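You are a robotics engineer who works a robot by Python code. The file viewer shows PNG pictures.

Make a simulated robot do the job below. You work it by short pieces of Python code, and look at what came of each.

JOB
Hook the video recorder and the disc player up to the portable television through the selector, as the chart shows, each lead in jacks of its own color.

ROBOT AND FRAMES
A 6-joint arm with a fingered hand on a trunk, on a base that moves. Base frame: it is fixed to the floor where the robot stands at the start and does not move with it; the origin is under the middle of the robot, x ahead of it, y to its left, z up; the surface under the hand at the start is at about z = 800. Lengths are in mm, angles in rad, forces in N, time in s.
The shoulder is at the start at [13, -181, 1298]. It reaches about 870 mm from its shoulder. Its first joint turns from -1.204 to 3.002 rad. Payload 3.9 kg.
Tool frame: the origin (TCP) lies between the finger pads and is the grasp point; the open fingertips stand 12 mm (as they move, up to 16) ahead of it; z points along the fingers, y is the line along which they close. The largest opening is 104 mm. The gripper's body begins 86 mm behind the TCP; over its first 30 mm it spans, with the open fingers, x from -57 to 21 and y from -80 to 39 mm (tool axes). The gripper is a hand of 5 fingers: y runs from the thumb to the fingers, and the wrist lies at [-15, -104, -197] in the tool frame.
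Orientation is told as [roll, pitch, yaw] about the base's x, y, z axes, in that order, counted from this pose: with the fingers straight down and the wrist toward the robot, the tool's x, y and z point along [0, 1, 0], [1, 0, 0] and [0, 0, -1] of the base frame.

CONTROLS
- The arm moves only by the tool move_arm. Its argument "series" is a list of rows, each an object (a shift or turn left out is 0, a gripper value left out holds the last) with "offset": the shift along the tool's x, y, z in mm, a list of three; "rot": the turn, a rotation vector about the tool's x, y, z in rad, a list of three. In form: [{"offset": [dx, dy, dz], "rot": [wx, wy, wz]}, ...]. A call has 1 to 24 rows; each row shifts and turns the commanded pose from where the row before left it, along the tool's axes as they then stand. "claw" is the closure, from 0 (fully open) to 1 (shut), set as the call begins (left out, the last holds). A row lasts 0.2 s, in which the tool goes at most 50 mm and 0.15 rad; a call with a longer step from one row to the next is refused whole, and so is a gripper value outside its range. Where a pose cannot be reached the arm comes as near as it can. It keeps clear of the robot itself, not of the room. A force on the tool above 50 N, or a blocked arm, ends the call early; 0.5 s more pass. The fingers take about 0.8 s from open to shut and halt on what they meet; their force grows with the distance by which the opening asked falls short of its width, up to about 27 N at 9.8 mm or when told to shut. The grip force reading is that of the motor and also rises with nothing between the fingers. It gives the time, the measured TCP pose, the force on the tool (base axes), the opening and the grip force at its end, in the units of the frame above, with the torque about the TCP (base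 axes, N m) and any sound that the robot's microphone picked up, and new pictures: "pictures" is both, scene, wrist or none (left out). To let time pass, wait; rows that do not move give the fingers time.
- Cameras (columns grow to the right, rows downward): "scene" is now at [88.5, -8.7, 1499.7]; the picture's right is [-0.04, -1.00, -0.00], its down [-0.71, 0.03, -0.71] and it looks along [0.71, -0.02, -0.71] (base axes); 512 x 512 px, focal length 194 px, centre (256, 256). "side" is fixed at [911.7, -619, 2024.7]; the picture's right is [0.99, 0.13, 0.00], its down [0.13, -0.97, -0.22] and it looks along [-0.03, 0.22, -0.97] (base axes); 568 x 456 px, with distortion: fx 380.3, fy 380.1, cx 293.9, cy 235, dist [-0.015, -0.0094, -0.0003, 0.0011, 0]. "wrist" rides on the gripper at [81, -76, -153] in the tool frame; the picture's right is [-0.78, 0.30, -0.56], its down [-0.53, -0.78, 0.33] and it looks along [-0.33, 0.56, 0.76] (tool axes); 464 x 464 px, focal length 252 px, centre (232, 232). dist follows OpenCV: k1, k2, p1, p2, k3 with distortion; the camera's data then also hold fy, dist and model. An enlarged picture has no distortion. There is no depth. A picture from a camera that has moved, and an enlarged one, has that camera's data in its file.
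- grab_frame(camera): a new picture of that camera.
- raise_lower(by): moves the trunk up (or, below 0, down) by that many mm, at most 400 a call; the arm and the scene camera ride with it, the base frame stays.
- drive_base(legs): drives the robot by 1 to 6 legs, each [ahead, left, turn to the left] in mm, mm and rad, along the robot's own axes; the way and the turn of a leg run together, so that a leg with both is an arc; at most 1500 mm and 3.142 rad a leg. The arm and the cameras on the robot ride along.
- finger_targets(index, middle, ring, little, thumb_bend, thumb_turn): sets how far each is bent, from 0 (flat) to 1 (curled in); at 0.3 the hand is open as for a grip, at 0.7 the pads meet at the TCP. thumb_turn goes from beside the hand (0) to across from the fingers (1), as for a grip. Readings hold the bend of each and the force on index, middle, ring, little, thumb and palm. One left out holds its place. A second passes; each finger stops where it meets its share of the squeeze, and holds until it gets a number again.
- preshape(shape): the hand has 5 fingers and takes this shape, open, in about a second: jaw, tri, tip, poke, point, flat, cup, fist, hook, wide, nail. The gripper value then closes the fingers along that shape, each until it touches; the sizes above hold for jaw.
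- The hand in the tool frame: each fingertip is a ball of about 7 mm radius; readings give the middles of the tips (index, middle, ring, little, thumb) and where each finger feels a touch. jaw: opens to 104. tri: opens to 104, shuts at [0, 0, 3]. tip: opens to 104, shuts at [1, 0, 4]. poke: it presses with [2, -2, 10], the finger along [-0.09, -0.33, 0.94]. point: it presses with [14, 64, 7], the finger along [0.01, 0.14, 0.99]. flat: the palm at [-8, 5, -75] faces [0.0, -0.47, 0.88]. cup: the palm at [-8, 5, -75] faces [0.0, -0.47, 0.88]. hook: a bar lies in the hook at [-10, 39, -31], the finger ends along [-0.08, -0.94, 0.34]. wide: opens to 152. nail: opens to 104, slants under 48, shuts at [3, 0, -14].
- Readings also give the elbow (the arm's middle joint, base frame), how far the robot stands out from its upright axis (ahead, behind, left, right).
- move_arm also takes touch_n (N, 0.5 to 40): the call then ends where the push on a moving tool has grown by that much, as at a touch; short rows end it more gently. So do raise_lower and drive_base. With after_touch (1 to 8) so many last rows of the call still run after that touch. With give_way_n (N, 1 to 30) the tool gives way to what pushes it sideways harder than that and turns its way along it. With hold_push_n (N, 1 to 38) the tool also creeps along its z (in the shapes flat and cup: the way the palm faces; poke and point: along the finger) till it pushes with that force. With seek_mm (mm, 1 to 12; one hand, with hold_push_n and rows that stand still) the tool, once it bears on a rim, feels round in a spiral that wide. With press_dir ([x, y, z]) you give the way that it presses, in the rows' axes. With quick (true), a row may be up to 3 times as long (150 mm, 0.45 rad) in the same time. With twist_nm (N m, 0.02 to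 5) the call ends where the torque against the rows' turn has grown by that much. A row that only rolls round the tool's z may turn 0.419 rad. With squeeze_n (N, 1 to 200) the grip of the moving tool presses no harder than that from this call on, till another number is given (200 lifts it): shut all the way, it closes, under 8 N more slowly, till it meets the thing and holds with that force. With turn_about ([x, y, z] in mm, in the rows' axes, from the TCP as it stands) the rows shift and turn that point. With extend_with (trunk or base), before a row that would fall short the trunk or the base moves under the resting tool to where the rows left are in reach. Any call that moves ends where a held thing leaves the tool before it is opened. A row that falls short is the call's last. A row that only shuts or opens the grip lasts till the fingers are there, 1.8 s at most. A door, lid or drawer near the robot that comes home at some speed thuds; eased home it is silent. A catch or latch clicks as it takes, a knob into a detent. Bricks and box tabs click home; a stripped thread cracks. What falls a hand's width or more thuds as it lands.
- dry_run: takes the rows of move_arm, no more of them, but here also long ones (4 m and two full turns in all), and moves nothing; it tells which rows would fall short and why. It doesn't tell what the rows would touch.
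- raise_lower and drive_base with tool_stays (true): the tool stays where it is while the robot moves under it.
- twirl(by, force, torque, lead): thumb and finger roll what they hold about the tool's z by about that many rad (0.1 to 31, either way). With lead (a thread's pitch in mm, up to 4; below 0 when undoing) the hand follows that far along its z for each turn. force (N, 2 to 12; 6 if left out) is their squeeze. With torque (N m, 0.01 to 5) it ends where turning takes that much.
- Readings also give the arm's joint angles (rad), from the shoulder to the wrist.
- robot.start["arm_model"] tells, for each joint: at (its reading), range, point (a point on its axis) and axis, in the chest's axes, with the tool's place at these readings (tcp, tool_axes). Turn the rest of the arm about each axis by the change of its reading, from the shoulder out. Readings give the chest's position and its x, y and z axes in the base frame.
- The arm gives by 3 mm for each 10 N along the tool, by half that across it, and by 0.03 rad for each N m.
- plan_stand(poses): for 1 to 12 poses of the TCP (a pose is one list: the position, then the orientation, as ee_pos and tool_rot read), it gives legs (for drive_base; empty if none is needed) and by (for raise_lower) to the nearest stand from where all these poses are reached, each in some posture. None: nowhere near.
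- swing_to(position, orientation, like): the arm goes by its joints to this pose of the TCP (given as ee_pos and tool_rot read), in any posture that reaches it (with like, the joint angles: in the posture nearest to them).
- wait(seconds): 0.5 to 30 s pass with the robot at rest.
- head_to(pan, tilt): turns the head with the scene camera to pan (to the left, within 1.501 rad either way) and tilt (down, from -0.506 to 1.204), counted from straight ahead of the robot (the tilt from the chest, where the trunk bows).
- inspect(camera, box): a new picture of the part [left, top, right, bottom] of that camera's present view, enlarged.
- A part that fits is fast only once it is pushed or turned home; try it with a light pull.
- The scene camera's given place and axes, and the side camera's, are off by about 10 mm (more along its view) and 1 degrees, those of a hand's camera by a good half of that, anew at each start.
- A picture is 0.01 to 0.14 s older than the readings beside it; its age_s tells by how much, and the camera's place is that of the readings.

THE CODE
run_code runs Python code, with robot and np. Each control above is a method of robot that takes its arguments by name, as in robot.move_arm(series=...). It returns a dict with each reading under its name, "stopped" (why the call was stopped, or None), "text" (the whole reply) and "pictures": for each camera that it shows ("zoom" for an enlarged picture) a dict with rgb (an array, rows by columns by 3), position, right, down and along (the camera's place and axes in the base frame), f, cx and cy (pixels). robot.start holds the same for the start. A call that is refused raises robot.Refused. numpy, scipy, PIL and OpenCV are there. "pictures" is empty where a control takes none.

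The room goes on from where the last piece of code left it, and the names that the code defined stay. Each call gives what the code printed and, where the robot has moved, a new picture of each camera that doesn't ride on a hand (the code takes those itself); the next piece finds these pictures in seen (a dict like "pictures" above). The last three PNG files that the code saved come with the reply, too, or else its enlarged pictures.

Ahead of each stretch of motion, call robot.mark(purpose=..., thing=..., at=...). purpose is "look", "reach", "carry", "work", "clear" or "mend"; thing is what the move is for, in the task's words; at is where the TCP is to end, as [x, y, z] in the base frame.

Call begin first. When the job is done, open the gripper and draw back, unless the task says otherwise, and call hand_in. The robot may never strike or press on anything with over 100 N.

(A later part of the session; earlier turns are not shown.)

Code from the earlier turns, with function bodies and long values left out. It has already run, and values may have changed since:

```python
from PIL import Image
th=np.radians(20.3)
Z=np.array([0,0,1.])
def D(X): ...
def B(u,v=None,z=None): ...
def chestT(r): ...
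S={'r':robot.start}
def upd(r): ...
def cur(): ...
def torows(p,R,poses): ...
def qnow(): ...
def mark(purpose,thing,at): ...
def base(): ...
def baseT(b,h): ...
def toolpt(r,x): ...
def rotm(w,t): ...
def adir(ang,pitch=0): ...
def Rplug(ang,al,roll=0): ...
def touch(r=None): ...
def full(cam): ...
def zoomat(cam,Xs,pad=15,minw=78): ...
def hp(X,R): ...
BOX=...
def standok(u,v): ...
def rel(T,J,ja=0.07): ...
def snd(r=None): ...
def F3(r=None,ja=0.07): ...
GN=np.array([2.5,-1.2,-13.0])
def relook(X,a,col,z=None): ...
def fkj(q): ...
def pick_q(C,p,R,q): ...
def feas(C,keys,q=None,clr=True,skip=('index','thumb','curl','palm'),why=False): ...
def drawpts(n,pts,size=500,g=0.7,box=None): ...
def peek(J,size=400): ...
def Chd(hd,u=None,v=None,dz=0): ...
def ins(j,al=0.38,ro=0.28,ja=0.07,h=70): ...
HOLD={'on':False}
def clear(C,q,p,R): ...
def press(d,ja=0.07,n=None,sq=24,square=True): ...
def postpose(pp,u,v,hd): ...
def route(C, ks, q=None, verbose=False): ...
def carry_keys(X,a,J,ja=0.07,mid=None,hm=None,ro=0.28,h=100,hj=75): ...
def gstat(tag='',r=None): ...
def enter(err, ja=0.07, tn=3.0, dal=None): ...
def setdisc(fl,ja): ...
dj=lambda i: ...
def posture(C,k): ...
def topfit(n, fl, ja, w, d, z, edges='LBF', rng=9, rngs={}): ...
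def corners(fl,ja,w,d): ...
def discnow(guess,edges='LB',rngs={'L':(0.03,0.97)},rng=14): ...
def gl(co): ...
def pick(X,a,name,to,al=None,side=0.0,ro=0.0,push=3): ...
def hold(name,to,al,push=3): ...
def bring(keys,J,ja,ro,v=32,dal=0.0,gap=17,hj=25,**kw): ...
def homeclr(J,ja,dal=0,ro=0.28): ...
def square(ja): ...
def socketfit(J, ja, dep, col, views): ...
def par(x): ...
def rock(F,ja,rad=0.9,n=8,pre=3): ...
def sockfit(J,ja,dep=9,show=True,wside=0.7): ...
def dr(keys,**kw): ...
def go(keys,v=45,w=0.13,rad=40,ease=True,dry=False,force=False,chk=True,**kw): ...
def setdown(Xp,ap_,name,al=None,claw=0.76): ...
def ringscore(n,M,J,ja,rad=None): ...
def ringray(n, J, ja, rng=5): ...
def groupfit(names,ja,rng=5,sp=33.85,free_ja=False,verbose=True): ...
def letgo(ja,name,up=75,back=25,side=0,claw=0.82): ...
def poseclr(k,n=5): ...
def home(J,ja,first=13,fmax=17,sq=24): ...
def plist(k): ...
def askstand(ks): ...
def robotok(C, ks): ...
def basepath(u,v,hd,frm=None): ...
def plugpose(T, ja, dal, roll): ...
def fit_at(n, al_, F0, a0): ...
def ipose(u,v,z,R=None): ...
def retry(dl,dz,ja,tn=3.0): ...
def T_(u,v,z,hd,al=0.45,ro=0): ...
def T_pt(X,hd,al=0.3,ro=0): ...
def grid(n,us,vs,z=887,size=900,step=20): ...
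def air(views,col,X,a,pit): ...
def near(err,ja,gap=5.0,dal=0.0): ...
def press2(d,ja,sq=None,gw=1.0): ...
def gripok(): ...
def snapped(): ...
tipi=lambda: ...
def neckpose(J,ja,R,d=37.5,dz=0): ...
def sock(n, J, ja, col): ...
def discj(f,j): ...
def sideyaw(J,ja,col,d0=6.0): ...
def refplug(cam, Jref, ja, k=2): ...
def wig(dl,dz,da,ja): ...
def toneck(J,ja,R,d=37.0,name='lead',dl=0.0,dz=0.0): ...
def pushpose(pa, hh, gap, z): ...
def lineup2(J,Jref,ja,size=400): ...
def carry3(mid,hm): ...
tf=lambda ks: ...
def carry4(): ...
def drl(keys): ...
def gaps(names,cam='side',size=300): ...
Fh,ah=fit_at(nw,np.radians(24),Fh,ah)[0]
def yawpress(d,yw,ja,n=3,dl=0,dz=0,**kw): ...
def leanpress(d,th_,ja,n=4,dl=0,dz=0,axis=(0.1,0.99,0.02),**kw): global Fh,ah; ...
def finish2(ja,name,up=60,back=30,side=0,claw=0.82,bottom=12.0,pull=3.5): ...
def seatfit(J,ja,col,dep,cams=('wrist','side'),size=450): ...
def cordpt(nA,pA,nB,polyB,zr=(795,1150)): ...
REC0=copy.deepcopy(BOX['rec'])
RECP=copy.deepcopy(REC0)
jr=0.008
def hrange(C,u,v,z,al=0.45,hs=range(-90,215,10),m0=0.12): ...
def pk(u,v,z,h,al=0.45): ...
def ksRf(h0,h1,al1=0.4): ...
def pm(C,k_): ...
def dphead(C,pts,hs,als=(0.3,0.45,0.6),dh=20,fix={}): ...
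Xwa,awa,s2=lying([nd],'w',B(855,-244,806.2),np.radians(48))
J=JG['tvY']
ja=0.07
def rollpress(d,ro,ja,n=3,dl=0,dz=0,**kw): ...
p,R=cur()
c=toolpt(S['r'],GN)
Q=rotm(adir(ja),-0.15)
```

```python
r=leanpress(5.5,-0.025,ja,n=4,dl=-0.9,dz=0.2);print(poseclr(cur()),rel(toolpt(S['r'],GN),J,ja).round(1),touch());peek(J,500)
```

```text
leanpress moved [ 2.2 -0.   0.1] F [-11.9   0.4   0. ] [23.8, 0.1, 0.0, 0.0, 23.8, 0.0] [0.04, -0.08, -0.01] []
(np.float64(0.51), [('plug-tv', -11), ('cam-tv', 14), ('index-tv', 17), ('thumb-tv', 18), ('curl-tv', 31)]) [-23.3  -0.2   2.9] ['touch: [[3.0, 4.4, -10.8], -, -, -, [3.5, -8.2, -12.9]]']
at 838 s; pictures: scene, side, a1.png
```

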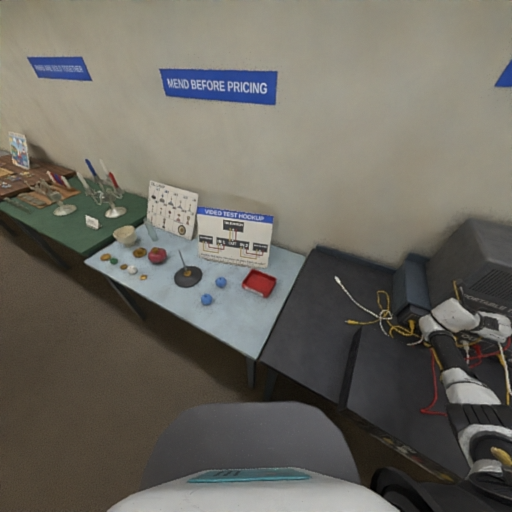

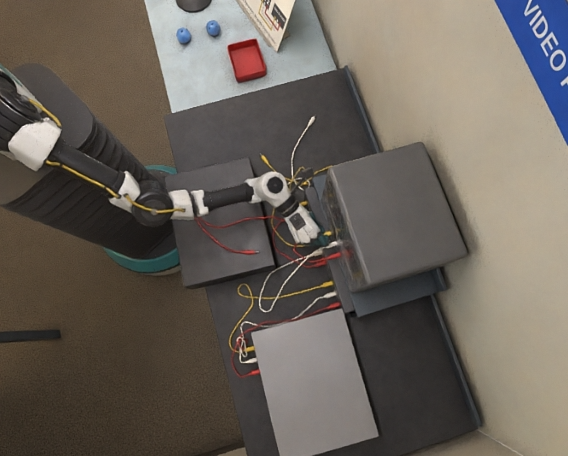

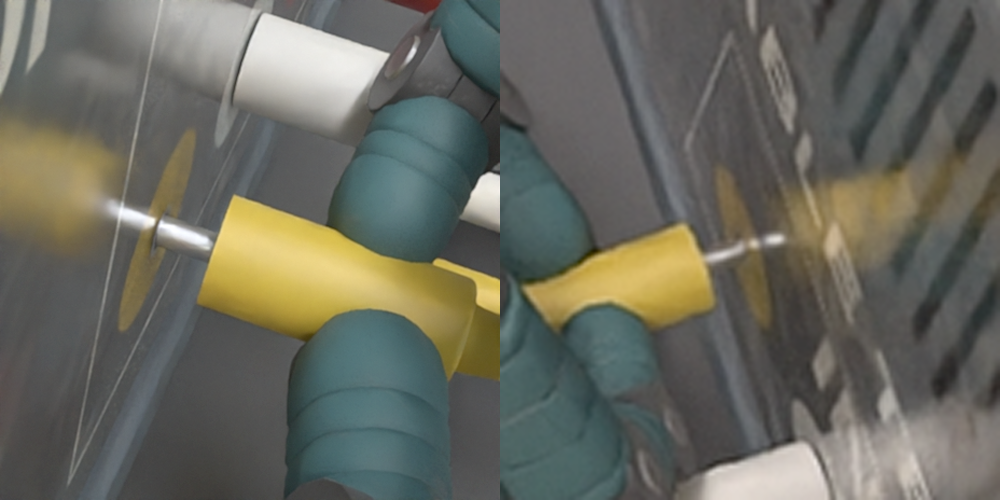

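```python
r=leanpress(0.3,-0.015,ja,n=3,dl=0.2,dz=1.6);print(poseclr(cur()),rel(toolpt(S['r'],GN),J,ja).round(1),touch());peek(J,500)
```

```text
leanpress moved [ 1.3 -0.9  2.3] F [-12.4  -0.2  -0.7] [24.1, 0.0, 0.0, 0.1, 24.2, 0.0] [0.01, -0.07, 0.01] []
(np.float64(0.51), [('plug-tv', -12), ('cam-tv', 9), ('index-tv', 15), ('thumb-tv', 17), ('curl-tv', 29)]) [-21.9  -1.1   5.2] ['touch: [[3.2, 3.8, -10.1], -, -, -, [1.8, -9.0, -12.0]]']
at 839 s; pictures: scene, side, a1.png
```

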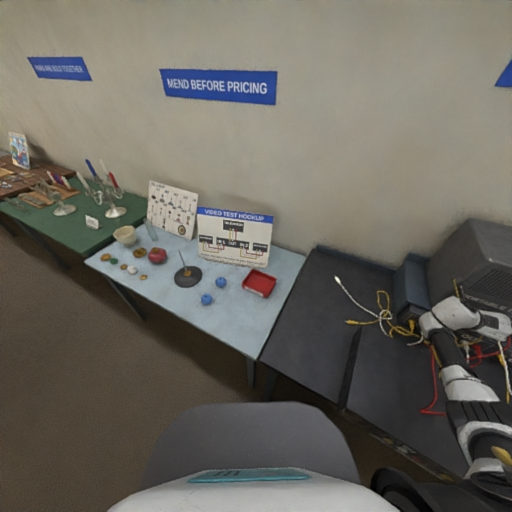

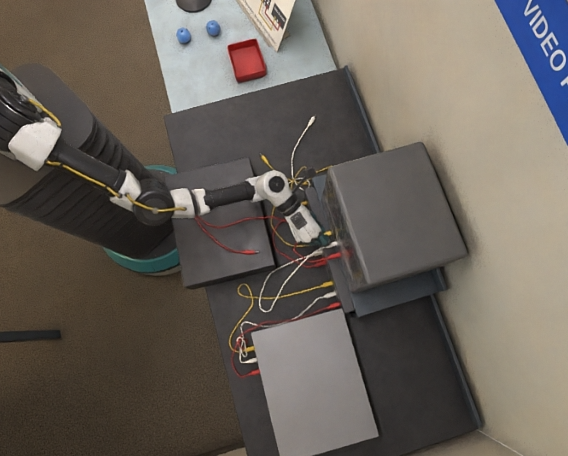

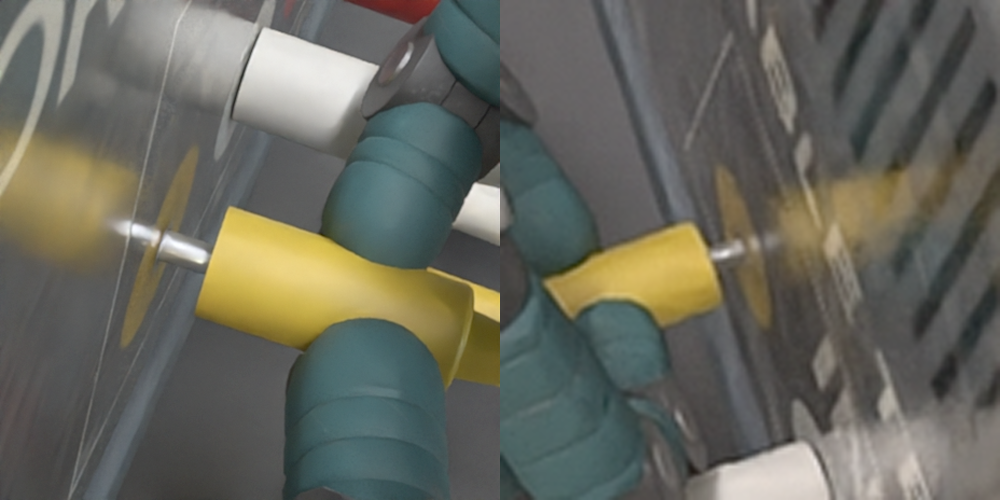

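```python
r=leanpress(0.6,0.0,ja,n=3,dl=1.4,dz=-0.2);print(poseclr(cur()),rel(toolpt(S['r'],GN),J,ja).round(1),touch());peek(J,500)
```

```text
leanpress moved [ 0.9  0.3 -0.4] F [-9.  -1.9 -0.8] [23.5, 0.0, 0.1, 0.0, 23.8, 0.1] [0.04, -0.03, 0.0] []
(np.float64(0.5), [('plug-tv', -13), ('cam-tv', 8), ('index-tv', 15), ('thumb-tv', 16), ('curl-tv', 28)]) [-21.   -0.8   4.8] ['touch: [[3.6, 3.9, -10.6], -, -, -, [2.2, -7.0, -12.7]]']
at 840 s; pictures: scene, side, a1.png
```

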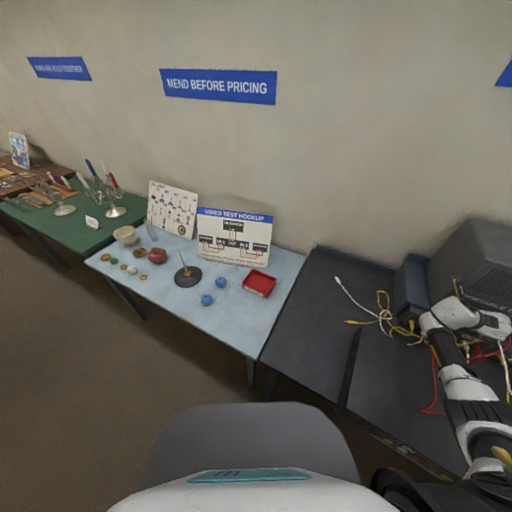

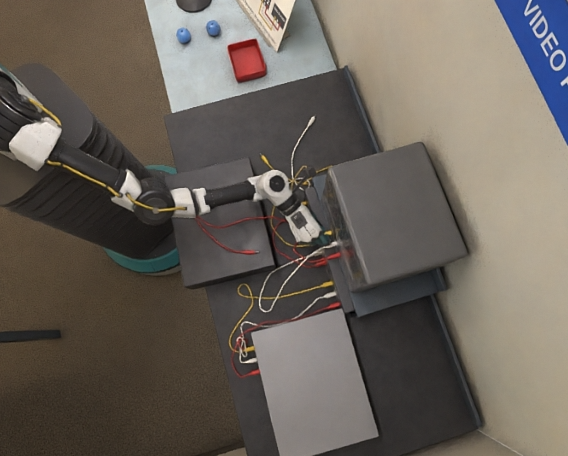

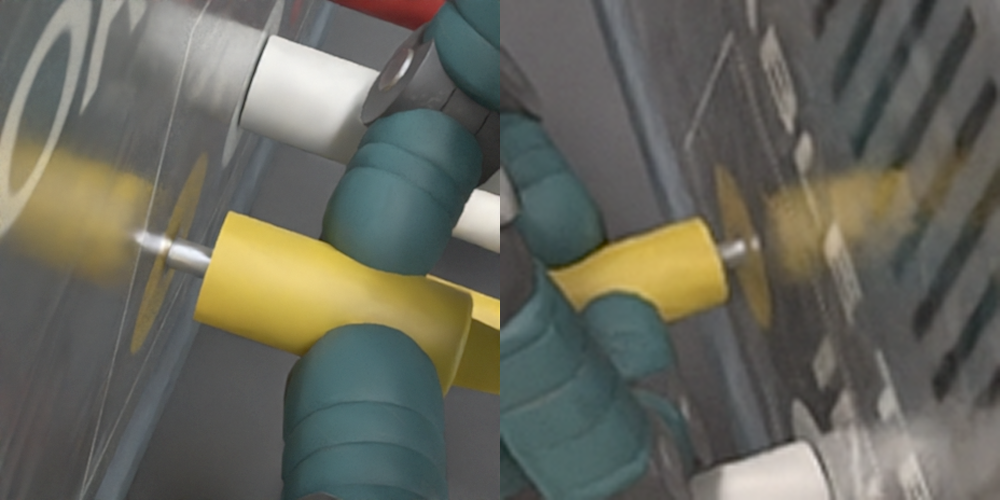

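```python
r=leanpress(3.2,0.008,ja,n=3,dl=0.0,dz=0.0);print(poseclr(cur()),rel(toolpt(S['r'],GN),J,ja).round(1),touch());peek(J,500)
```

```text
leanpress moved [ 4.1  3.4 -0.3] F [-8.  -3.1 -1. ] [23.5, 0.1, 0.0, 0.0, 22.3, 0.0] [0.07, -0.04, -0.07] ['heard: snap']
(np.float64(0.48), [('plug-tv', -17), ('cam-tv', 8), ('index-tv', 10), ('thumb-tv', 12), ('curl-tv', 24)]) [-16.9   2.6   4.5] ['touch: [[5.3, 3.7, -9.8], -, -, -, [2.3, -6.8, -11.8]]']
at 841 s; pictures: scene, side, a1.png
```

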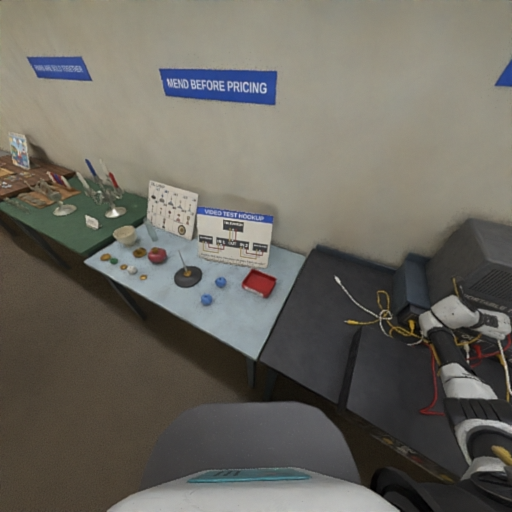

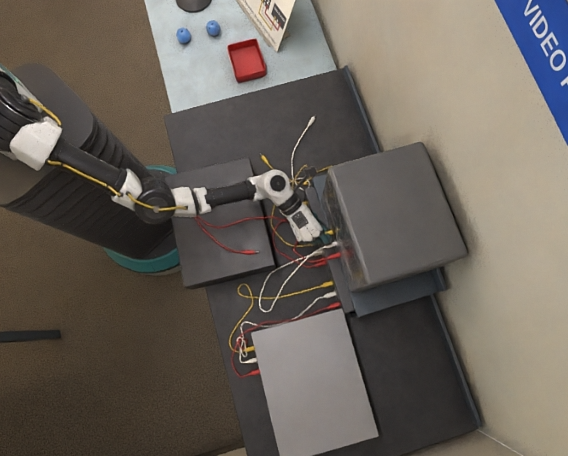

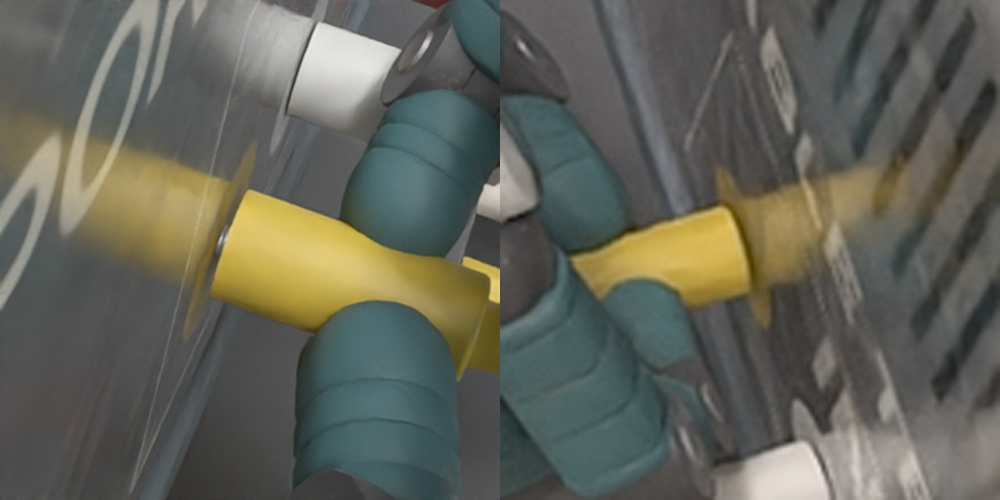

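```python
finish2(ja,'yellow lead',up=70,back=45,side=30,claw=0.85,bottom=11.5)
Image.fromarray(np.hstack(gaps(['tvY','tvW','tvR'],'wrist',400))).save('a1.png')
```

```text
bottom [-9.1 -1.4 -1.2] []
pull [ 2.2 -2.7 -1. ] [22.0, 0.0, 0.1, 0.1, 21.2, 0.0] []
open gap 16.1 [0.0, 0.0, 0.0, 0.1, 0.0, 0.0] [-0.  -1.1  0.2] []
[]
at 847 s; pictures: scene, side, a1.png
```

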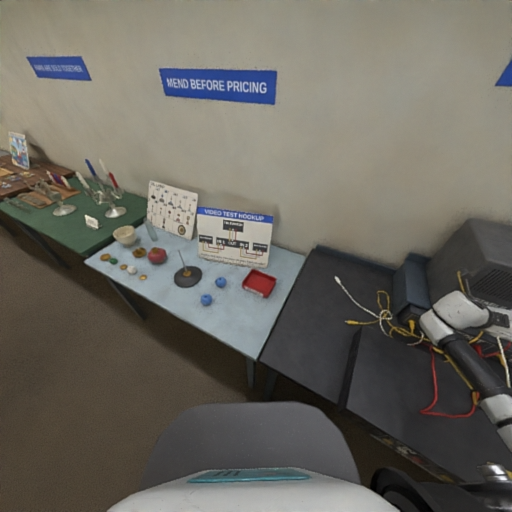

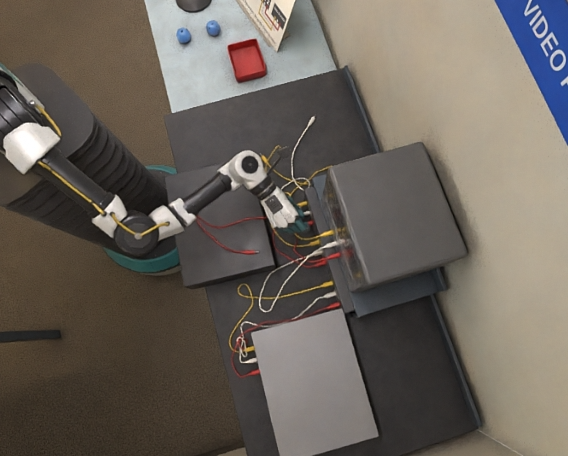

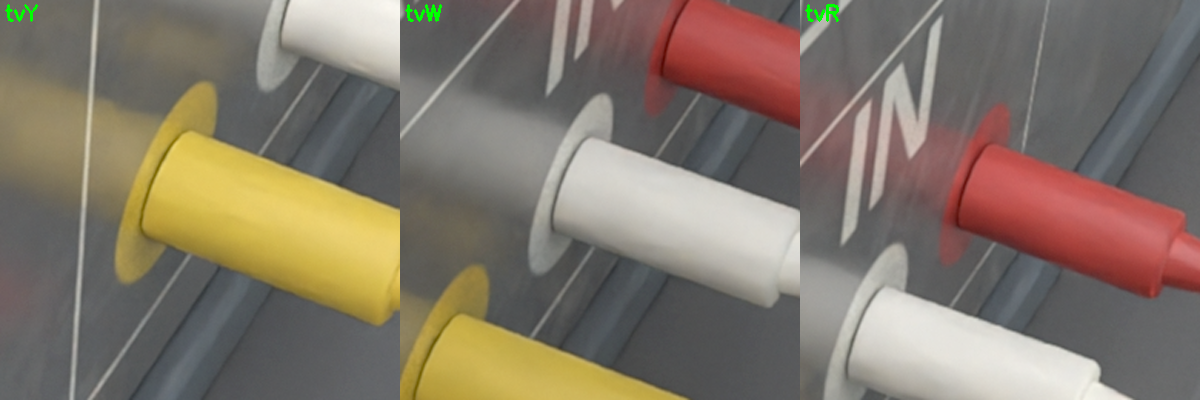

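```python
ns=zoomat('scene',[B(640,-560,806),B(900,-200,806),B(640,-200,806),B(860,-520,806)],pad=5);Image.fromarray(drawpts(ns,[],800)).save('a1.png')
nd=zoomat('side',[B(640,-760,806),B(900,-200,806)],pad=5);Image.fromarray(drawpts(nd,[],900)).save('a2.png')
n=full('wrist');Image.fromarray(drawpts(n,[],700)).save('a3.png')
```

```text
at 847 s; pictures: a1.png, a2.png, a3.png
```

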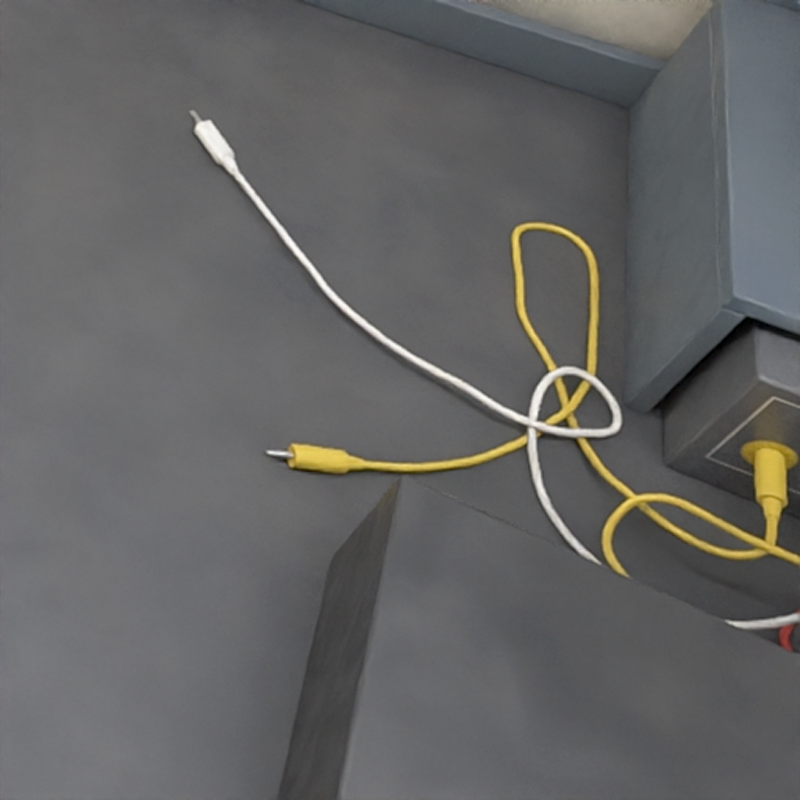

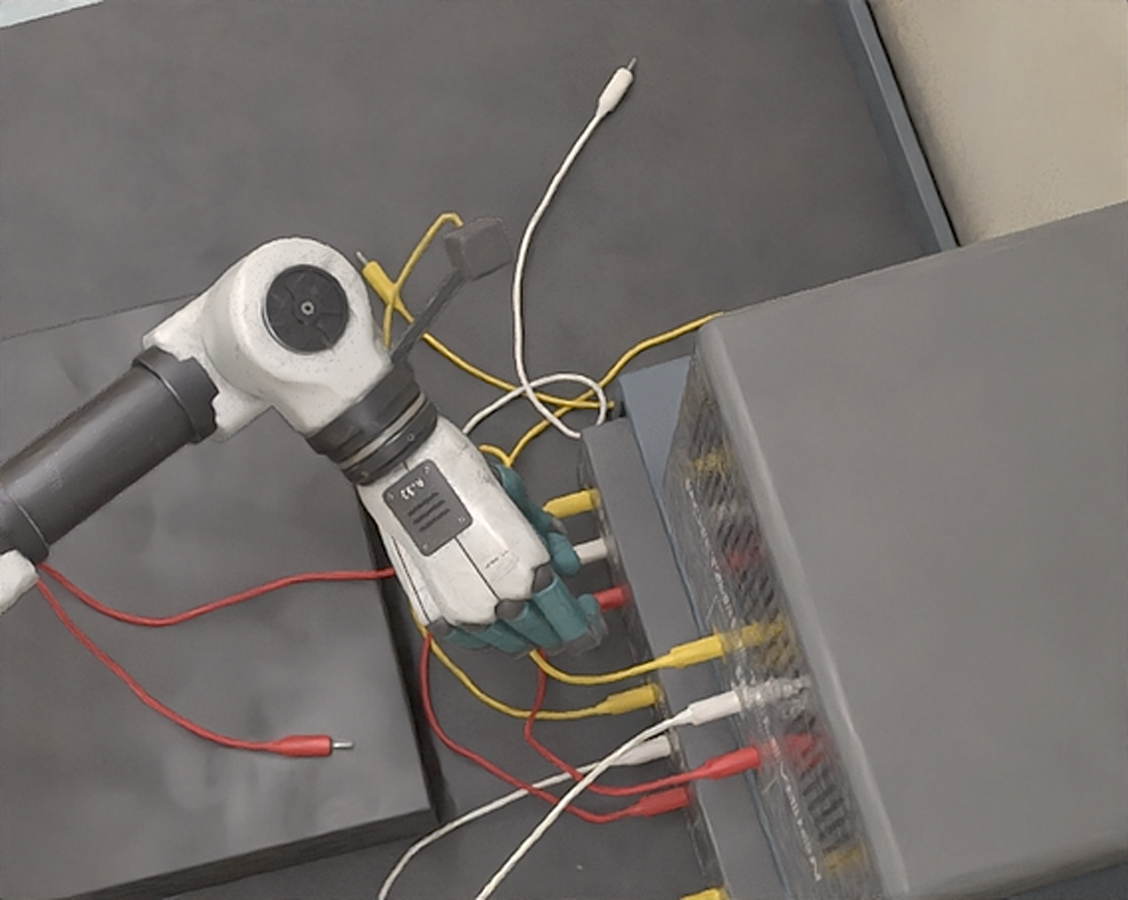

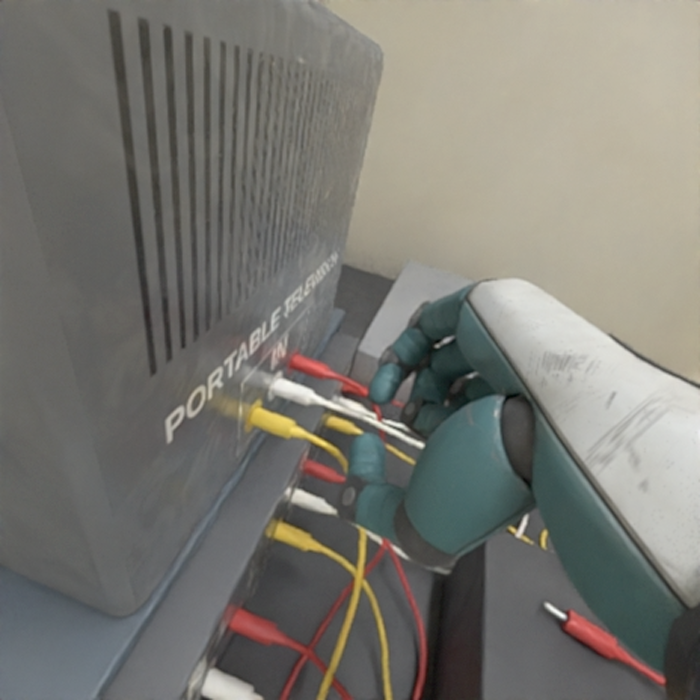

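```python
b,h=base();u0,v0=D(b)[:2];h0=h-th
for dz in (-90,-110,-130,-150):
    C=Chd(h0,u0,v0,dz);print(dz,[ (hh,feas(C,[hp(Xwa+Z*70,Rplug(np.radians(hh),al)),hp(Xwa,Rplug(np.radians(hh),al))],why=True)) for hh,al in ((47,0.45),(47,0.52),(52,0.5))])
kA=T_(770,-290,1040,45,0.5);ksA=[T_(690,-480,1050,22,0.52,-0.15),kA];go(ksA,dry=True)
for dz in (-120,-140):
    C=Chd(h0,u0,v0,dz);q_=pick_q(chestT(S['r']),*kA,qnow())
    print(route(C,[(kA[0]+Z*dz,kA[1]),hp(Xwa+Z*70,Rplug(awa,0.5)),hp(Xwa,Rplug(awa,0.5))],q_,verbose=True))
```

```text
-90 [(47, (-0.09, 'lim')), (47, (0.04, 'lim')), (52, (0.08, 'lim'))]
-110 [(47, (0.13, 'lim')), (47, (0.21, 'lim')), (52, (0.24, 'lim'))]
-130 [(47, (0.26, 'lim')), (47, (0.33, 'lim')), (52, (0.36, 'lim'))]
-150 [(47, (0.36, 'lim')), (47, (0.42, 'lim')), (52, (0.42, 'upper-rec'))]
  robot: ok
n 10 err 0 margin 0.41 maxdq 0.15 end [ 0.42  0.3   0.    1.55 -0.25 -1.38  1.46] | clear []
  min cone 0.31
n 5 err 0 margin 0.25 maxdq 0.29 end [ 0.76  0.2   0.    0.6  -0.46 -0.77  1.64] | clear [('curl-desk', 0, 4), ('thumb-desk', 4, 4), ('index-desk', 5, 4), ('upper-rec', 7, 0), ('fore-rec', 17, 0)]
(0, np.float64(0.25), np.float64(0.22), ('upper', 'rec'), 7)
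n 5 err 0 margin 0.36 maxdq 0.26 end [ 0.74  0.21  0.    0.71 -0.42 -0.85  1.59] | clear [('upper-rec', -11, 0), ('fore-rec', -1, 0), ('curl-desk', 0, 4), ('thumb-desk', 4, 4), ('index-desk', 5, 4)]
(0, np.float64(0.36), np.float64(0.27), ('upper', 'rec'), -11)
at 847 s; pictures: scene, side
```

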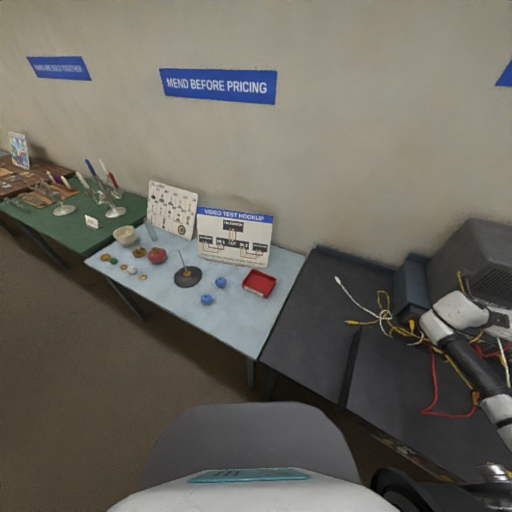

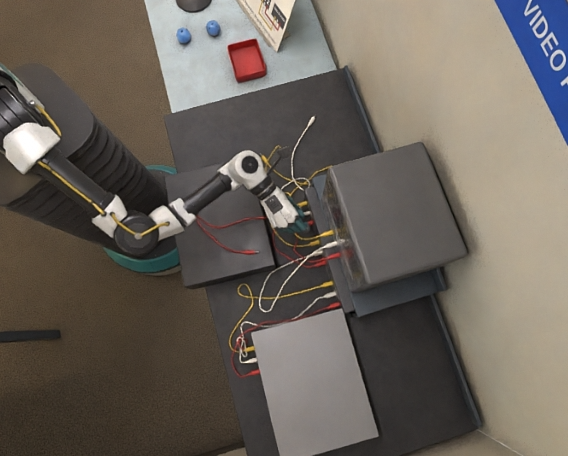

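```python
dz=-118;kA=hp(Xwa+Z*(55-dz),Rplug(awa+0.03,0.5));ksA=[T_(690,-480,1050,22,0.52,-0.15),T_(780,-300,1025,42,0.5),kA];go(ksA,dry=True)
C=Chd(h0,u0,v0,dz);q_=pick_q(chestT(S['r']),*kA,qnow())
print(route(C,[(kA[0]+Z*dz,kA[1]),hp(Xwa,Rplug(awa+0.03,0.5))],q_,verbose=True))
for z_ in (55,15,0):
    k_=hp(Xwa+Z*z_,Rplug(awa+0.03,0.5));q2=pick_q(C,*k_,q_);x,Rx,pts,axs,fe=fkj(q2);print(z_,'elbow',D(C[:3,:3]@pts[2]+C[:3,3]).round(),[(k[0],int(d)) for k,d in clear(C,q2,*k_).items() if k[1]=='rec' and d<80])
```

```text
robot: ok
n 12 err 0 margin 0.41 maxdq 0.26 end [ 0.73  0.22  0.    0.86 -0.34 -0.96  1.48] | clear []
  min cone 0.31
n 2 err 0 margin 0.26 maxdq 0.14 end [ 0.76  0.21  0.    0.61 -0.43 -0.76  1.6 ] | clear [('curl-desk', 0, 1), ('thumb-desk', 4, 1), ('index-desk', 5, 1), ('palm-desk', 19, 1)]
(0, np.float64(0.26), np.float64(0.22), ('upper', 'rec'), 67)
55 elbow [ 411. -324. 1007.] [('upper', 65), ('fore', 75)]
15 elbow [ 412. -320. 1010.] [('upper', 70), ('fore', 79)]
0 elbow [ 414. -317. 1013.] [('upper', 74)]
at 847 s; pictures: scene, side
```

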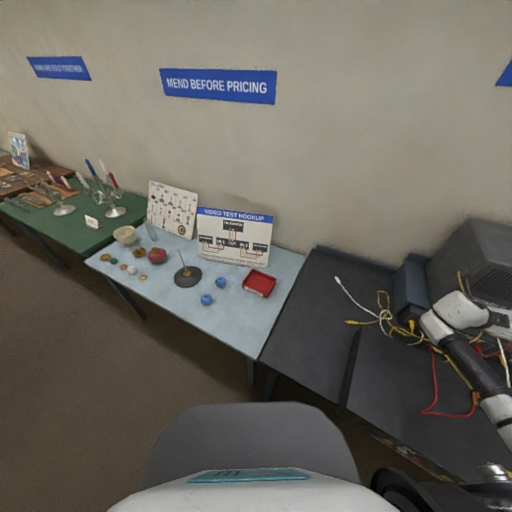

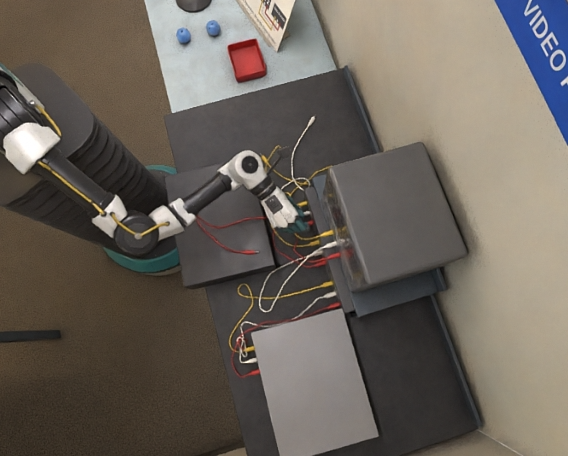

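```python
mark('reach','white lead',Xwa)
r=go(ksA,v=45,claw=0.79)
r=upd(robot.raise_lower(by=-118));print(D(toolpt(r,GN)).round(1),chestT(r).round(3),r['stopped'])
Xwa,awa=relook(Xwa,awa,'w')
```

```text
[ 858.8 -243.5  862.8] [[   0.6    -0.8     0.03  139.3 ]
 [   0.8     0.6     0.04 -221.4 ]
 [  -0.04    0.      1.   1226.  ]
 [   0.      0.      0.      1.  ]] None
plug [ 857.5 -241.1  806.2] 46.4 shift [1.6 0.1 0. ] score 198
at 852 s; pictures: scene, side, a1.png
```

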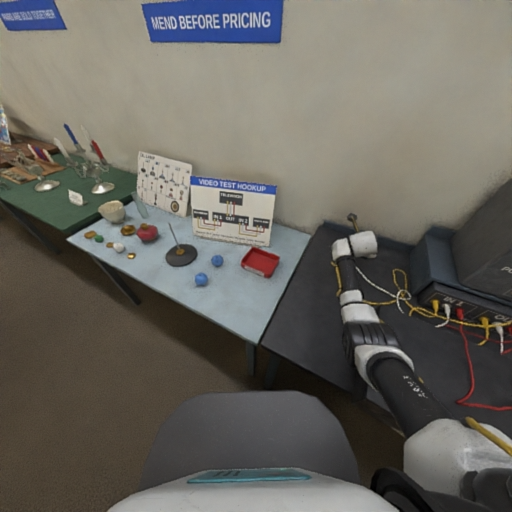

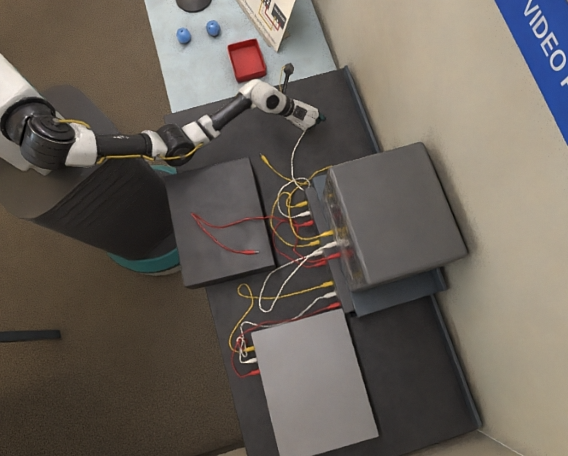

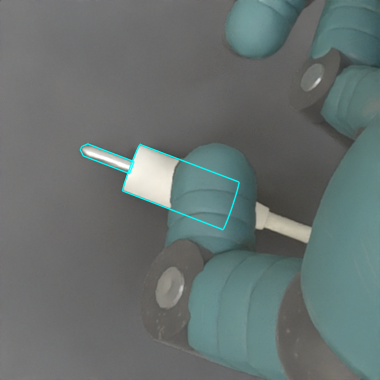

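```python
print(poseclr(hp(Xwa,Rplug(awa,0.48)),6),dr([hp(Xwa+Z*3,Rplug(awa,0.48))]))
ok=pick(Xwa-adir(awa)*1.5,awa+np.radians(1),'white lead',B(490,-435,901),al=0.48);print(ok)
nd=zoomat('side',[B(380,-740,900),B(800,-330,806),B(380,-370,900),B(800,-760,850)],pad=3);Image.fromarray(drawpts(nd,[],950)).save('a2.png')
```

```text
(np.float64(0.36), [('curl-desk', 1), ('thumb-desk', 4), ('index-desk', 5), ('palm-desk', 21), ('upper-rec', 63), ('fore-rec', 73)]) ok
down G [ 856.1 -241.8  807. ] [0.1 0.6 0.8] [-1.4, -0.3, 3.2] ['touch: [[-3.4, 22.5, -8.2], -, -, -, [-1.8, -20.9, -7.4]]']
shut G [ 856.3 -241.7  806.2] gap 7.8 [5.3, 0.0, 0.1, 0.1, 7.5, 0.0] ['touch: [[3.0, 5.3, -13.2], -, -, -, [1.2, -9.7, -12.0]]'] [-1.0, 1.4, 2.9]
lifted [9.7, 0.1, 0.0, 0.0, 9.6, 0.1] ['touch: [[5.1, 4.3, -13.4], -, -, -, [5.4, -7.9, -11.1]]']
held [25.2]: ahead 20.9 off [-1.3  0.5  3. ] al 24.4 yaw -6.8
True
at 858 s; pictures: scene, side, a1.png, a2.png
```

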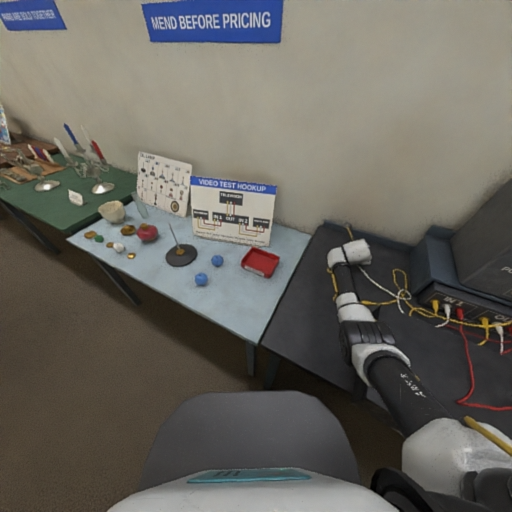

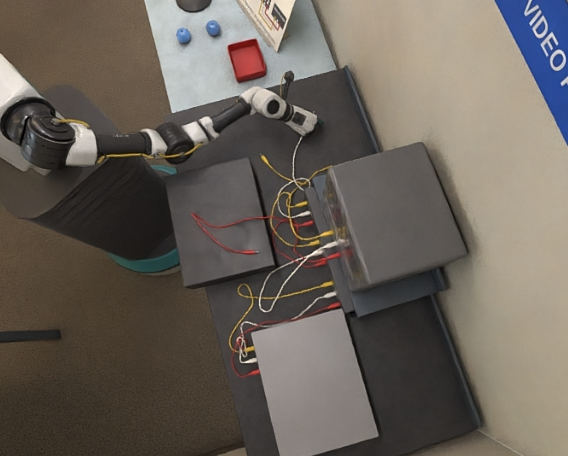

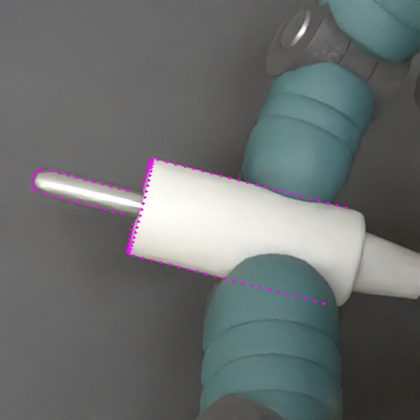

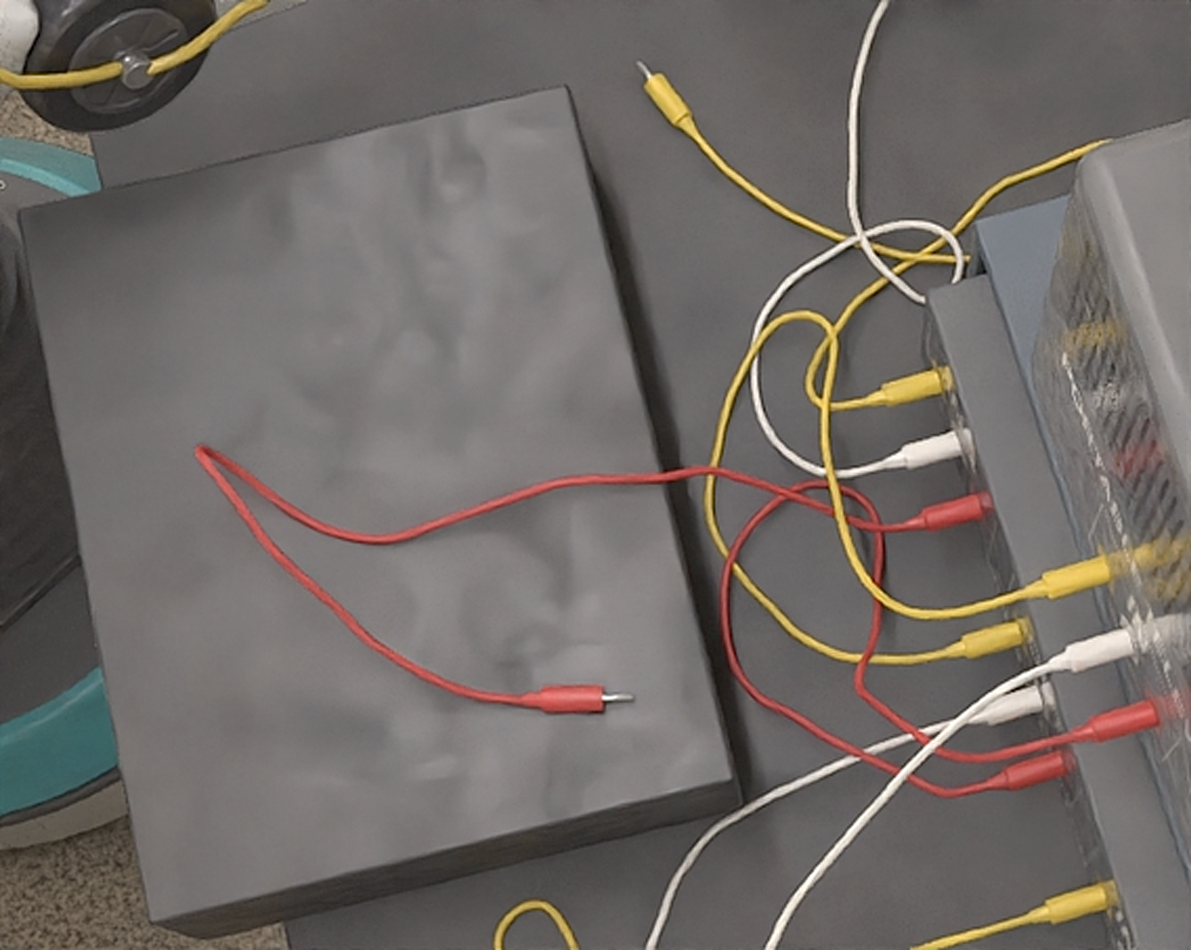

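```python
C0=None
def Cflat(u,v,hd,z=1344.6):
    # upright chest, as measured at the high trunk
    return baseT(B(u,v,0),th+hd)@CREL@np.array([[1,0,0,0],[0,1,0,0],[0,0,1,z-1344.6],[0,0,0,1.]])
CREL=np.eye(4);b_=B(104.34,-548.36,0);CREL[:3,3]=rotm(Z,-(th+0.6997))@(np.array([274.3,-505,1344.6])-b_);print(CREL[:3,3])
on=HOLD['on'];HOLD['on']=False;BOX['rec']=RECP
tasks={'insR':ins('rR',0.42,-0.1,jr,130),'insW':ins('rW',0.42,-0.33,jr,130),'insY':ins('rY',0.42,-0.33,jr,130),'pickR':pk(610,-680,901,-12),'pickW':pk(470,-200,806,100),'pickY':pk(590,-210,806,80)}
out=[]
try:
  for u in (-60,-20,20,60):
    for v in (-60,-120,-180,-240,-300):
      if not standok(u,v): continue
      for hd in (-0.1,0.05,0.2,0.35):
        ms={k_:max((round(float(feas(Cflat(u,v,hd,z),t)[0]),2),z) for z in (1250,1300,1350)) for k_,t in tasks.items()}
        out.append((min(m[0] for m in ms.values()),u,v,hd,ms))
finally: BOX['rec']=REC0;HOLD['on']=on
for o in sorted(out,key=lambda o:-o[0])[:6]: print(o)
print('without R pick')
for o in sorted(out,key=lambda o:-min(m[0] for k_,m in o[4].items() if k_ not in('pickR','insR')))[:6]: print(o)
```

```text
[ -30.21   -1.29 1344.6 ]
(0.28, 20, -120, 0.05, {'insR': (0.34, 1350), 'insW': (0.68, 1350), 'insY': (0.64, 1350), 'pickR': (0.5, 1250), 'pickW': (0.32, 1350), 'pickY': (0.28, 1350)})
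(0.27, 60, -60, -0.1, {'insR': (0.71, 1350), 'insW': (0.68, 1350), 'insY': (0.68, 1350), 'pickR': (0.31, 1250), 'pickW': (0.36, 1350), 'pickY': (0.27, 1350)})
(0.21, -60, -180, 0.2, {'insR': (0.63, 1350), 'insW': (0.56, 1350), 'insY': (0.52, 1350), 'pickR': (0.21, 1250), 'pickW': (0.35, 1350), 'pickY': (0.34, 1300)})
(0.21, -60, -300, 0.35, {'insR': (0.36, 1350), 'insW': (0.34, 1350), 'insY': (0.35, 1350), 'pickR': (0.45, 1300), 'pickW': (0.21, 1350), 'pickY': (0.25, 1300)})
(0.2, -60, -240, 0.2, {'insR': (0.5, 1350), 'insW': (0.51, 1350), 'insY': (0.5, 1350), 'pickR': (0.4, 1250), 'pickW': (0.2, 1350), 'pickY': (0.22, 1300)})
(0.17, -20, -180, 0.05, {'insR': (0.64, 1350), 'insW': (0.64, 1350), 'insY': (0.62, 1350), 'pickR': (0.36, 1250), 'pickW': (0.17, 1350), 'pickY': (0.18, 1350)})
without R pick
(-1.0, -60, -120, 0.2, {'insR': (0.33, 1350), 'insW': (0.63, 1350), 'insY': (0.6, 1350), 'pickR': (-1.0, 1350), 'pickW': (0.51, 1300), 'pickY': (0.46, 1300)})
(-1.0, -20, -120, 0.2, {'insR': (-1.0, 1350), 'insW': (0.6, 1350), 'insY': (0.56, 1350), 'pickR': (0.39, 1250), 'pickW': (0.51, 1250), 'pickY': (0.45, 1300)})
(-1.0, -60, -60, 0.2, {'insR': (0.23, 1350), 'insW': (0.44, 1350), 'insY': (0.56, 1350), 'pickR': (-1.0, 1350), 'pickW': (0.52, 1350), 'pickY': (0.5, 1250)})
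(-1.0, -60, -60, 0.05, {'insR': (0.53, 1300), 'insW': (0.64, 1250), 'insY': (0.68, 1300), 'pickR': (-1.0, 1350), 'pickW': (0.51, 1250), 'pickY': (0.43, 1300)})
(-1.0, -20, -60, 0.05, {'insR': (0.48, 1350), 'insW': (0.68, 1300), 'insY': (0.64, 1300), 'pickR': (-1.0, 1350), 'pickW': (0.51, 1300), 'pickY': (0.43, 1350)})
(0.09, 20, -60, 0.05, {'insR': (0.09, 1350), 'insW': (0.68, 1350), 'insY': (0.68, 1350), 'pickR': (0.18, 1250), 'pickW': (0.51, 1300), 'pickY': (0.43, 1250)})
at 858 s; pictures: none, as the robot has not moved
```

```python
C=Cflat(u0,v0,h0)
print(np.abs(C-Chd(h0,u0,v0,118)).round(2)[:3,3])
ptsW=[(800,-250,960),(680,-260,1040),(560,-240,1090),(450,-220,1090),(420,-290,1030),(410,-330,980),(420,-290,940),(445,-240,880),(470,-200,840),(470,-200,806)]
print(dphead(C,ptsW,range(40,161,10),als=(0.4,0.48),dh=20,fix={0:lambda h,a:h<=60,9:lambda h,a:90<=h<=110}))
for p_ in ptsW: print(p_,[h for h in range(0,200,10) if pm(C,T_(*p_,h,0.45))>0.25])
```

```text
[12.5  12.53  0.2 ]
(-1.0, [(60, 0.4), (80, 0.4), (90, 0.4), (90, 0.4), (90, 0.4), (90, 0.4), (90, 0.4), (90, 0.4), (90, 0.4), (90, 0.4)])
(800, -250, 960) [10, 20, 30, 40, 50, 60, 70, 80, 90, 100, 110, 120]
(680, -260, 1040) [20, 30, 40, 50, 60, 70, 80, 90, 100, 110, 120, 130, 140, 150, 160]
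(560, -240, 1090) [130, 140, 150, 160, 170]
(450, -220, 1090) [180]
(420, -290, 1030) [180, 190]
(410, -330, 980) [180, 190]
(420, -290, 940) [160, 170, 180, 190]
(445, -240, 880) [90, 100, 110, 120, 130, 140, 150, 160, 170, 180]
(470, -200, 840) [90, 100, 110, 120, 130, 140, 150, 160, 170, 180, 190]
(470, -200, 806) [90, 100, 110, 120, 130, 140, 150, 160, 170, 180, 190]
at 858 s; pictures: none, as the robot has not moved
```

```python
out=[]
for u in (0,30,60):
  for v in (-120,-180,-240):
    if not standok(u,v): continue
    for hd in (0.1,0.2,0.3,0.4,0.5):
        C=Cflat(u,v,hd);m=dphead(C,ptsW[2:],range(60,131,10),als=(0.45,),dh=20,fix={7:lambda h,a:90<=h<=110})
        my=max((round(float(feas(Cflat(u,v,hd,z),pk(669,-350,806,135))[0]),2),z) for z in (1230,1280,1345))
        out.append((min(m[0],my[0]),u,v,hd,m[0],my,[h for h,a in m[1]]))
for o in sorted(out,key=lambda o:-o[0])[:10]: print(o)
```

```text
(-0.06, 0, -240, 0.5, 0.08, (-0.06, 1230), [80, 80, 60, 60, 60, 60, 70, 90])
(-0.06, 30, -240, 0.3, 0.11, (-0.06, 1230), [110, 110, 130, 110, 110, 110, 110, 110])
(-0.06, 30, -240, 0.4, 0.1, (-0.06, 1280), [130, 130, 130, 110, 110, 110, 110, 110])
(-0.06, 30, -240, 0.5, -0.01, (-0.06, 1280), [80, 80, 60, 60, 60, 60, 70, 90])
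(-0.06, 60, -180, 0.2, 0.13, (-0.06, 1230), [130, 130, 130, 120, 110, 110, 110, 110])
(-0.06, 60, -180, 0.3, 0.0, (-0.06, 1280), [120, 120, 110, 100, 100, 100, 100, 100])
(-0.06, 60, -240, 0.3, 0.06, (-0.06, 1280), [110, 110, 130, 120, 110, 110, 110, 110])
(-0.06, 60, -240, 0.4, 0.02, (-0.06, 1280), [130, 130, 130, 110, 110, 110, 110, 110])
(-1.0, 0, -120, 0.1, 0.23, (-1.0, 1345), [110, 110, 110, 110, 110, 110, 110, 110])
(-1.0, 0, -120, 0.2, 0.35, (-1.0, 1345), [120, 130, 130, 120, 110, 110, 110, 110])
at 858 s; pictures: none, as the robot has not moved
```

```python
ptsW2=[(600,-250,1030),(520,-230,1010),(440,-210,980),(410,-260,950),(415,-280,920),(445,-235,870),(470,-200,835),(470,-200,806)]
out=[];HOLD['on']=False
try:
  for u in (0,30,60,90):
    for v in (-120,-180,-240,-300):
      if not standok(u,v): continue
      for hd in (0.1,0.2,0.3,0.4,0.5,0.573):
        C=Cflat(u,v,hd);m=dphead(C,ptsW2,range(60,141,10),als=(0.45,),dh=20,fix={7:lambda h,a:90<=h<=120})
        my=max((round(float(feas(Cflat(u,v,hd,z),pk(669,-350,806,135))[0]),2),z) for z in (1230,1280,1345))
        out.append((min(m[0],my[0]+0.15),u,v,hd,m[0],my,[h for h,a in m[1]]))
finally: HOLD['on']=True
for o in sorted(out,key=lambda o:-o[0])[:10]: print(o)
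```

```text
(0.35, 0, -240, 0.5, 0.35, (0.2, 1230), [140, 140, 140, 140, 130, 120, 120, 120])
(0.35, 0, -300, 0.5, 0.35, (0.22, 1230), [140, 140, 140, 140, 120, 120, 120, 120])
(0.34, 0, -300, 0.573, 0.34, (0.22, 1230), [140, 140, 140, 140, 130, 120, 120, 120])
(0.34, 30, -240, 0.3, 0.34, (0.2, 1230), [130, 130, 130, 140, 130, 130, 130, 120])
(0.32, 30, -240, 0.4, 0.32, (0.22, 1230), [140, 140, 140, 140, 130, 120, 120, 120])
(0.31, 0, -240, 0.573, 0.31, (0.22, 1230), [140, 140, 140, 140, 120, 120, 120, 120])
(0.31, 30, -180, 0.4, 0.31, (0.19, 1230), [140, 140, 140, 140, 130, 120, 120, 120])
(0.31, 60, -180, 0.2, 0.31, (0.19, 1230), [130, 130, 130, 140, 120, 120, 120, 120])
(0.3, 30, -300, 0.5, 0.3, (0.22, 1280), [140, 140, 140, 140, 130, 120, 120, 120])
(0.3, 60, -120, 0.3, 0.3, (0.18, 1230), [140, 140, 140, 140, 120, 120, 120, 120])
at 858 s; pictures: none, as the robot has not moved
```

```python
ptsW2=[(600,-250,1030),(520,-230,1010),(430,-200,970),(410,-240,940),(415,-230,900),(430,-195,850),(437,-180,806)]
for st in ((30,-240,0.4),(60,-240,0.4),(60,-240,0.3),(30,-300,0.5),(60,-300,0.5),(60,-300,0.4),(63,-246,0.573),(45,-270,0.45)):
    C=Cflat(*st);m=dphead(C,ptsW2,range(60,141,10),als=(0.45,),dh=20,fix={6:lambda h,a:90<=h<=120})
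    print(st,m[0],[h for h,a in m[1]],'Y',[round(float(pm(Cflat(*st,z),T_(669,-350,806,135))),2) for z in (1345,1310,1280)],'Ypark',[h for h in range(40,170,10) if pm(C,T_(560,-190,806,h))>0.25])
```

```text
(30, -240, 0.4) 0.33 [140, 140, 140, 140, 120, 120, 120] Y [-1.0, -1.0, 0.1] Ypark [80, 90, 100, 110, 120, 130, 140, 150]
(60, -240, 0.4) 0.27 [140, 140, 140, 140, 120, 120, 120] Y [-1.0, 0.38, 0.59] Ypark [90, 100, 110, 120, 130, 140, 150, 160]
(60, -240, 0.3) 0.21 [140, 140, 140, 130, 120, 120, 120] Y [-1.0, -1.0, 0.4] Ypark [100, 110, 120, 130, 140, 150, 160]
(30, -300, 0.5) 0.26 [140, 140, 140, 140, 120, 120, 120] Y [-1.0, -0.2, 0.5] Ypark [90, 100, 110, 120, 130, 140, 150, 160]
(60, -300, 0.5) 0.2 [140, 140, 140, 140, 130, 130, 120] Y [-0.31, 0.61, 0.77] Ypark [100, 110, 120, 130, 140, 150, 160]
(60, -300, 0.4) 0.13 [140, 140, 140, 130, 130, 130, 120] Y [-1.0, 0.45, 0.63] Ypark [110, 120, 130, 140, 150, 160]
(63, -246, 0.573) 0.18 [140, 140, 140, 140, 120, 120, 120] Y [0.44, 0.68, 0.82] Ypark [60, 70, 80, 90, 100, 110, 120, 130, 140, 150, 160]
(45, -270, 0.45) 0.27 [140, 140, 140, 140, 120, 120, 120] Y [-1.0, -0.29, 0.56] Ypark [90, 100, 110, 120, 130, 140, 150, 160]
at 858 s; pictures: none, as the robot has not moved
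```

```python
Xwp=B(440,-180,806.2);mark('carry','white lead',Xwp)
r=upd(robot.raise_lower(by=118));print(D(toolpt(r,GN)).round(),r['finger forces'],r['force'],r['stopped'])
C=chestT(r)
pts=[(720,-260,1020),(610,-250,1040),(520,-225,1020),(445,-190,980),(425,-215,930),(432,-195,870),(440,-180,835)]
o=dphead(C,pts,range(60,146,5),als=(0.45,),dh=25,fix={0:lambda h,a:h<=85,6:lambda h,a:100<=h<=115});print(o)
ks=[T_(*p_,h,a) for p_,(h,a) in zip(pts,o[1])];go(ks,dry=True)
```

```text
[ 857. -242.  938.] [9.2, 0.0, 0.0, 0.0, 9.2, 0.1] [0.2, -0.8, -0.2] None
(0.22, [(85, 0.45), (110, 0.45), (135, 0.45), (145, 0.45), (135, 0.45), (115, 0.45), (115, 0.45)])
  robot: would fall short: row 19, 20 (row 19: the arm would meet the robot's body; short by 26.0 mm and 0.07 rad; the last pose is in reach with the trunk moved by -200.0 mm; wit
n 20 err 0 margin 0.22 maxdq 0.27 end [-0.34 -0.04  0.    1.97  0.31 -0.93  0.17] | clear [('plug-desk', 24, 19)]
  min cone 0.27
at 860 s; pictures: scene, side
```

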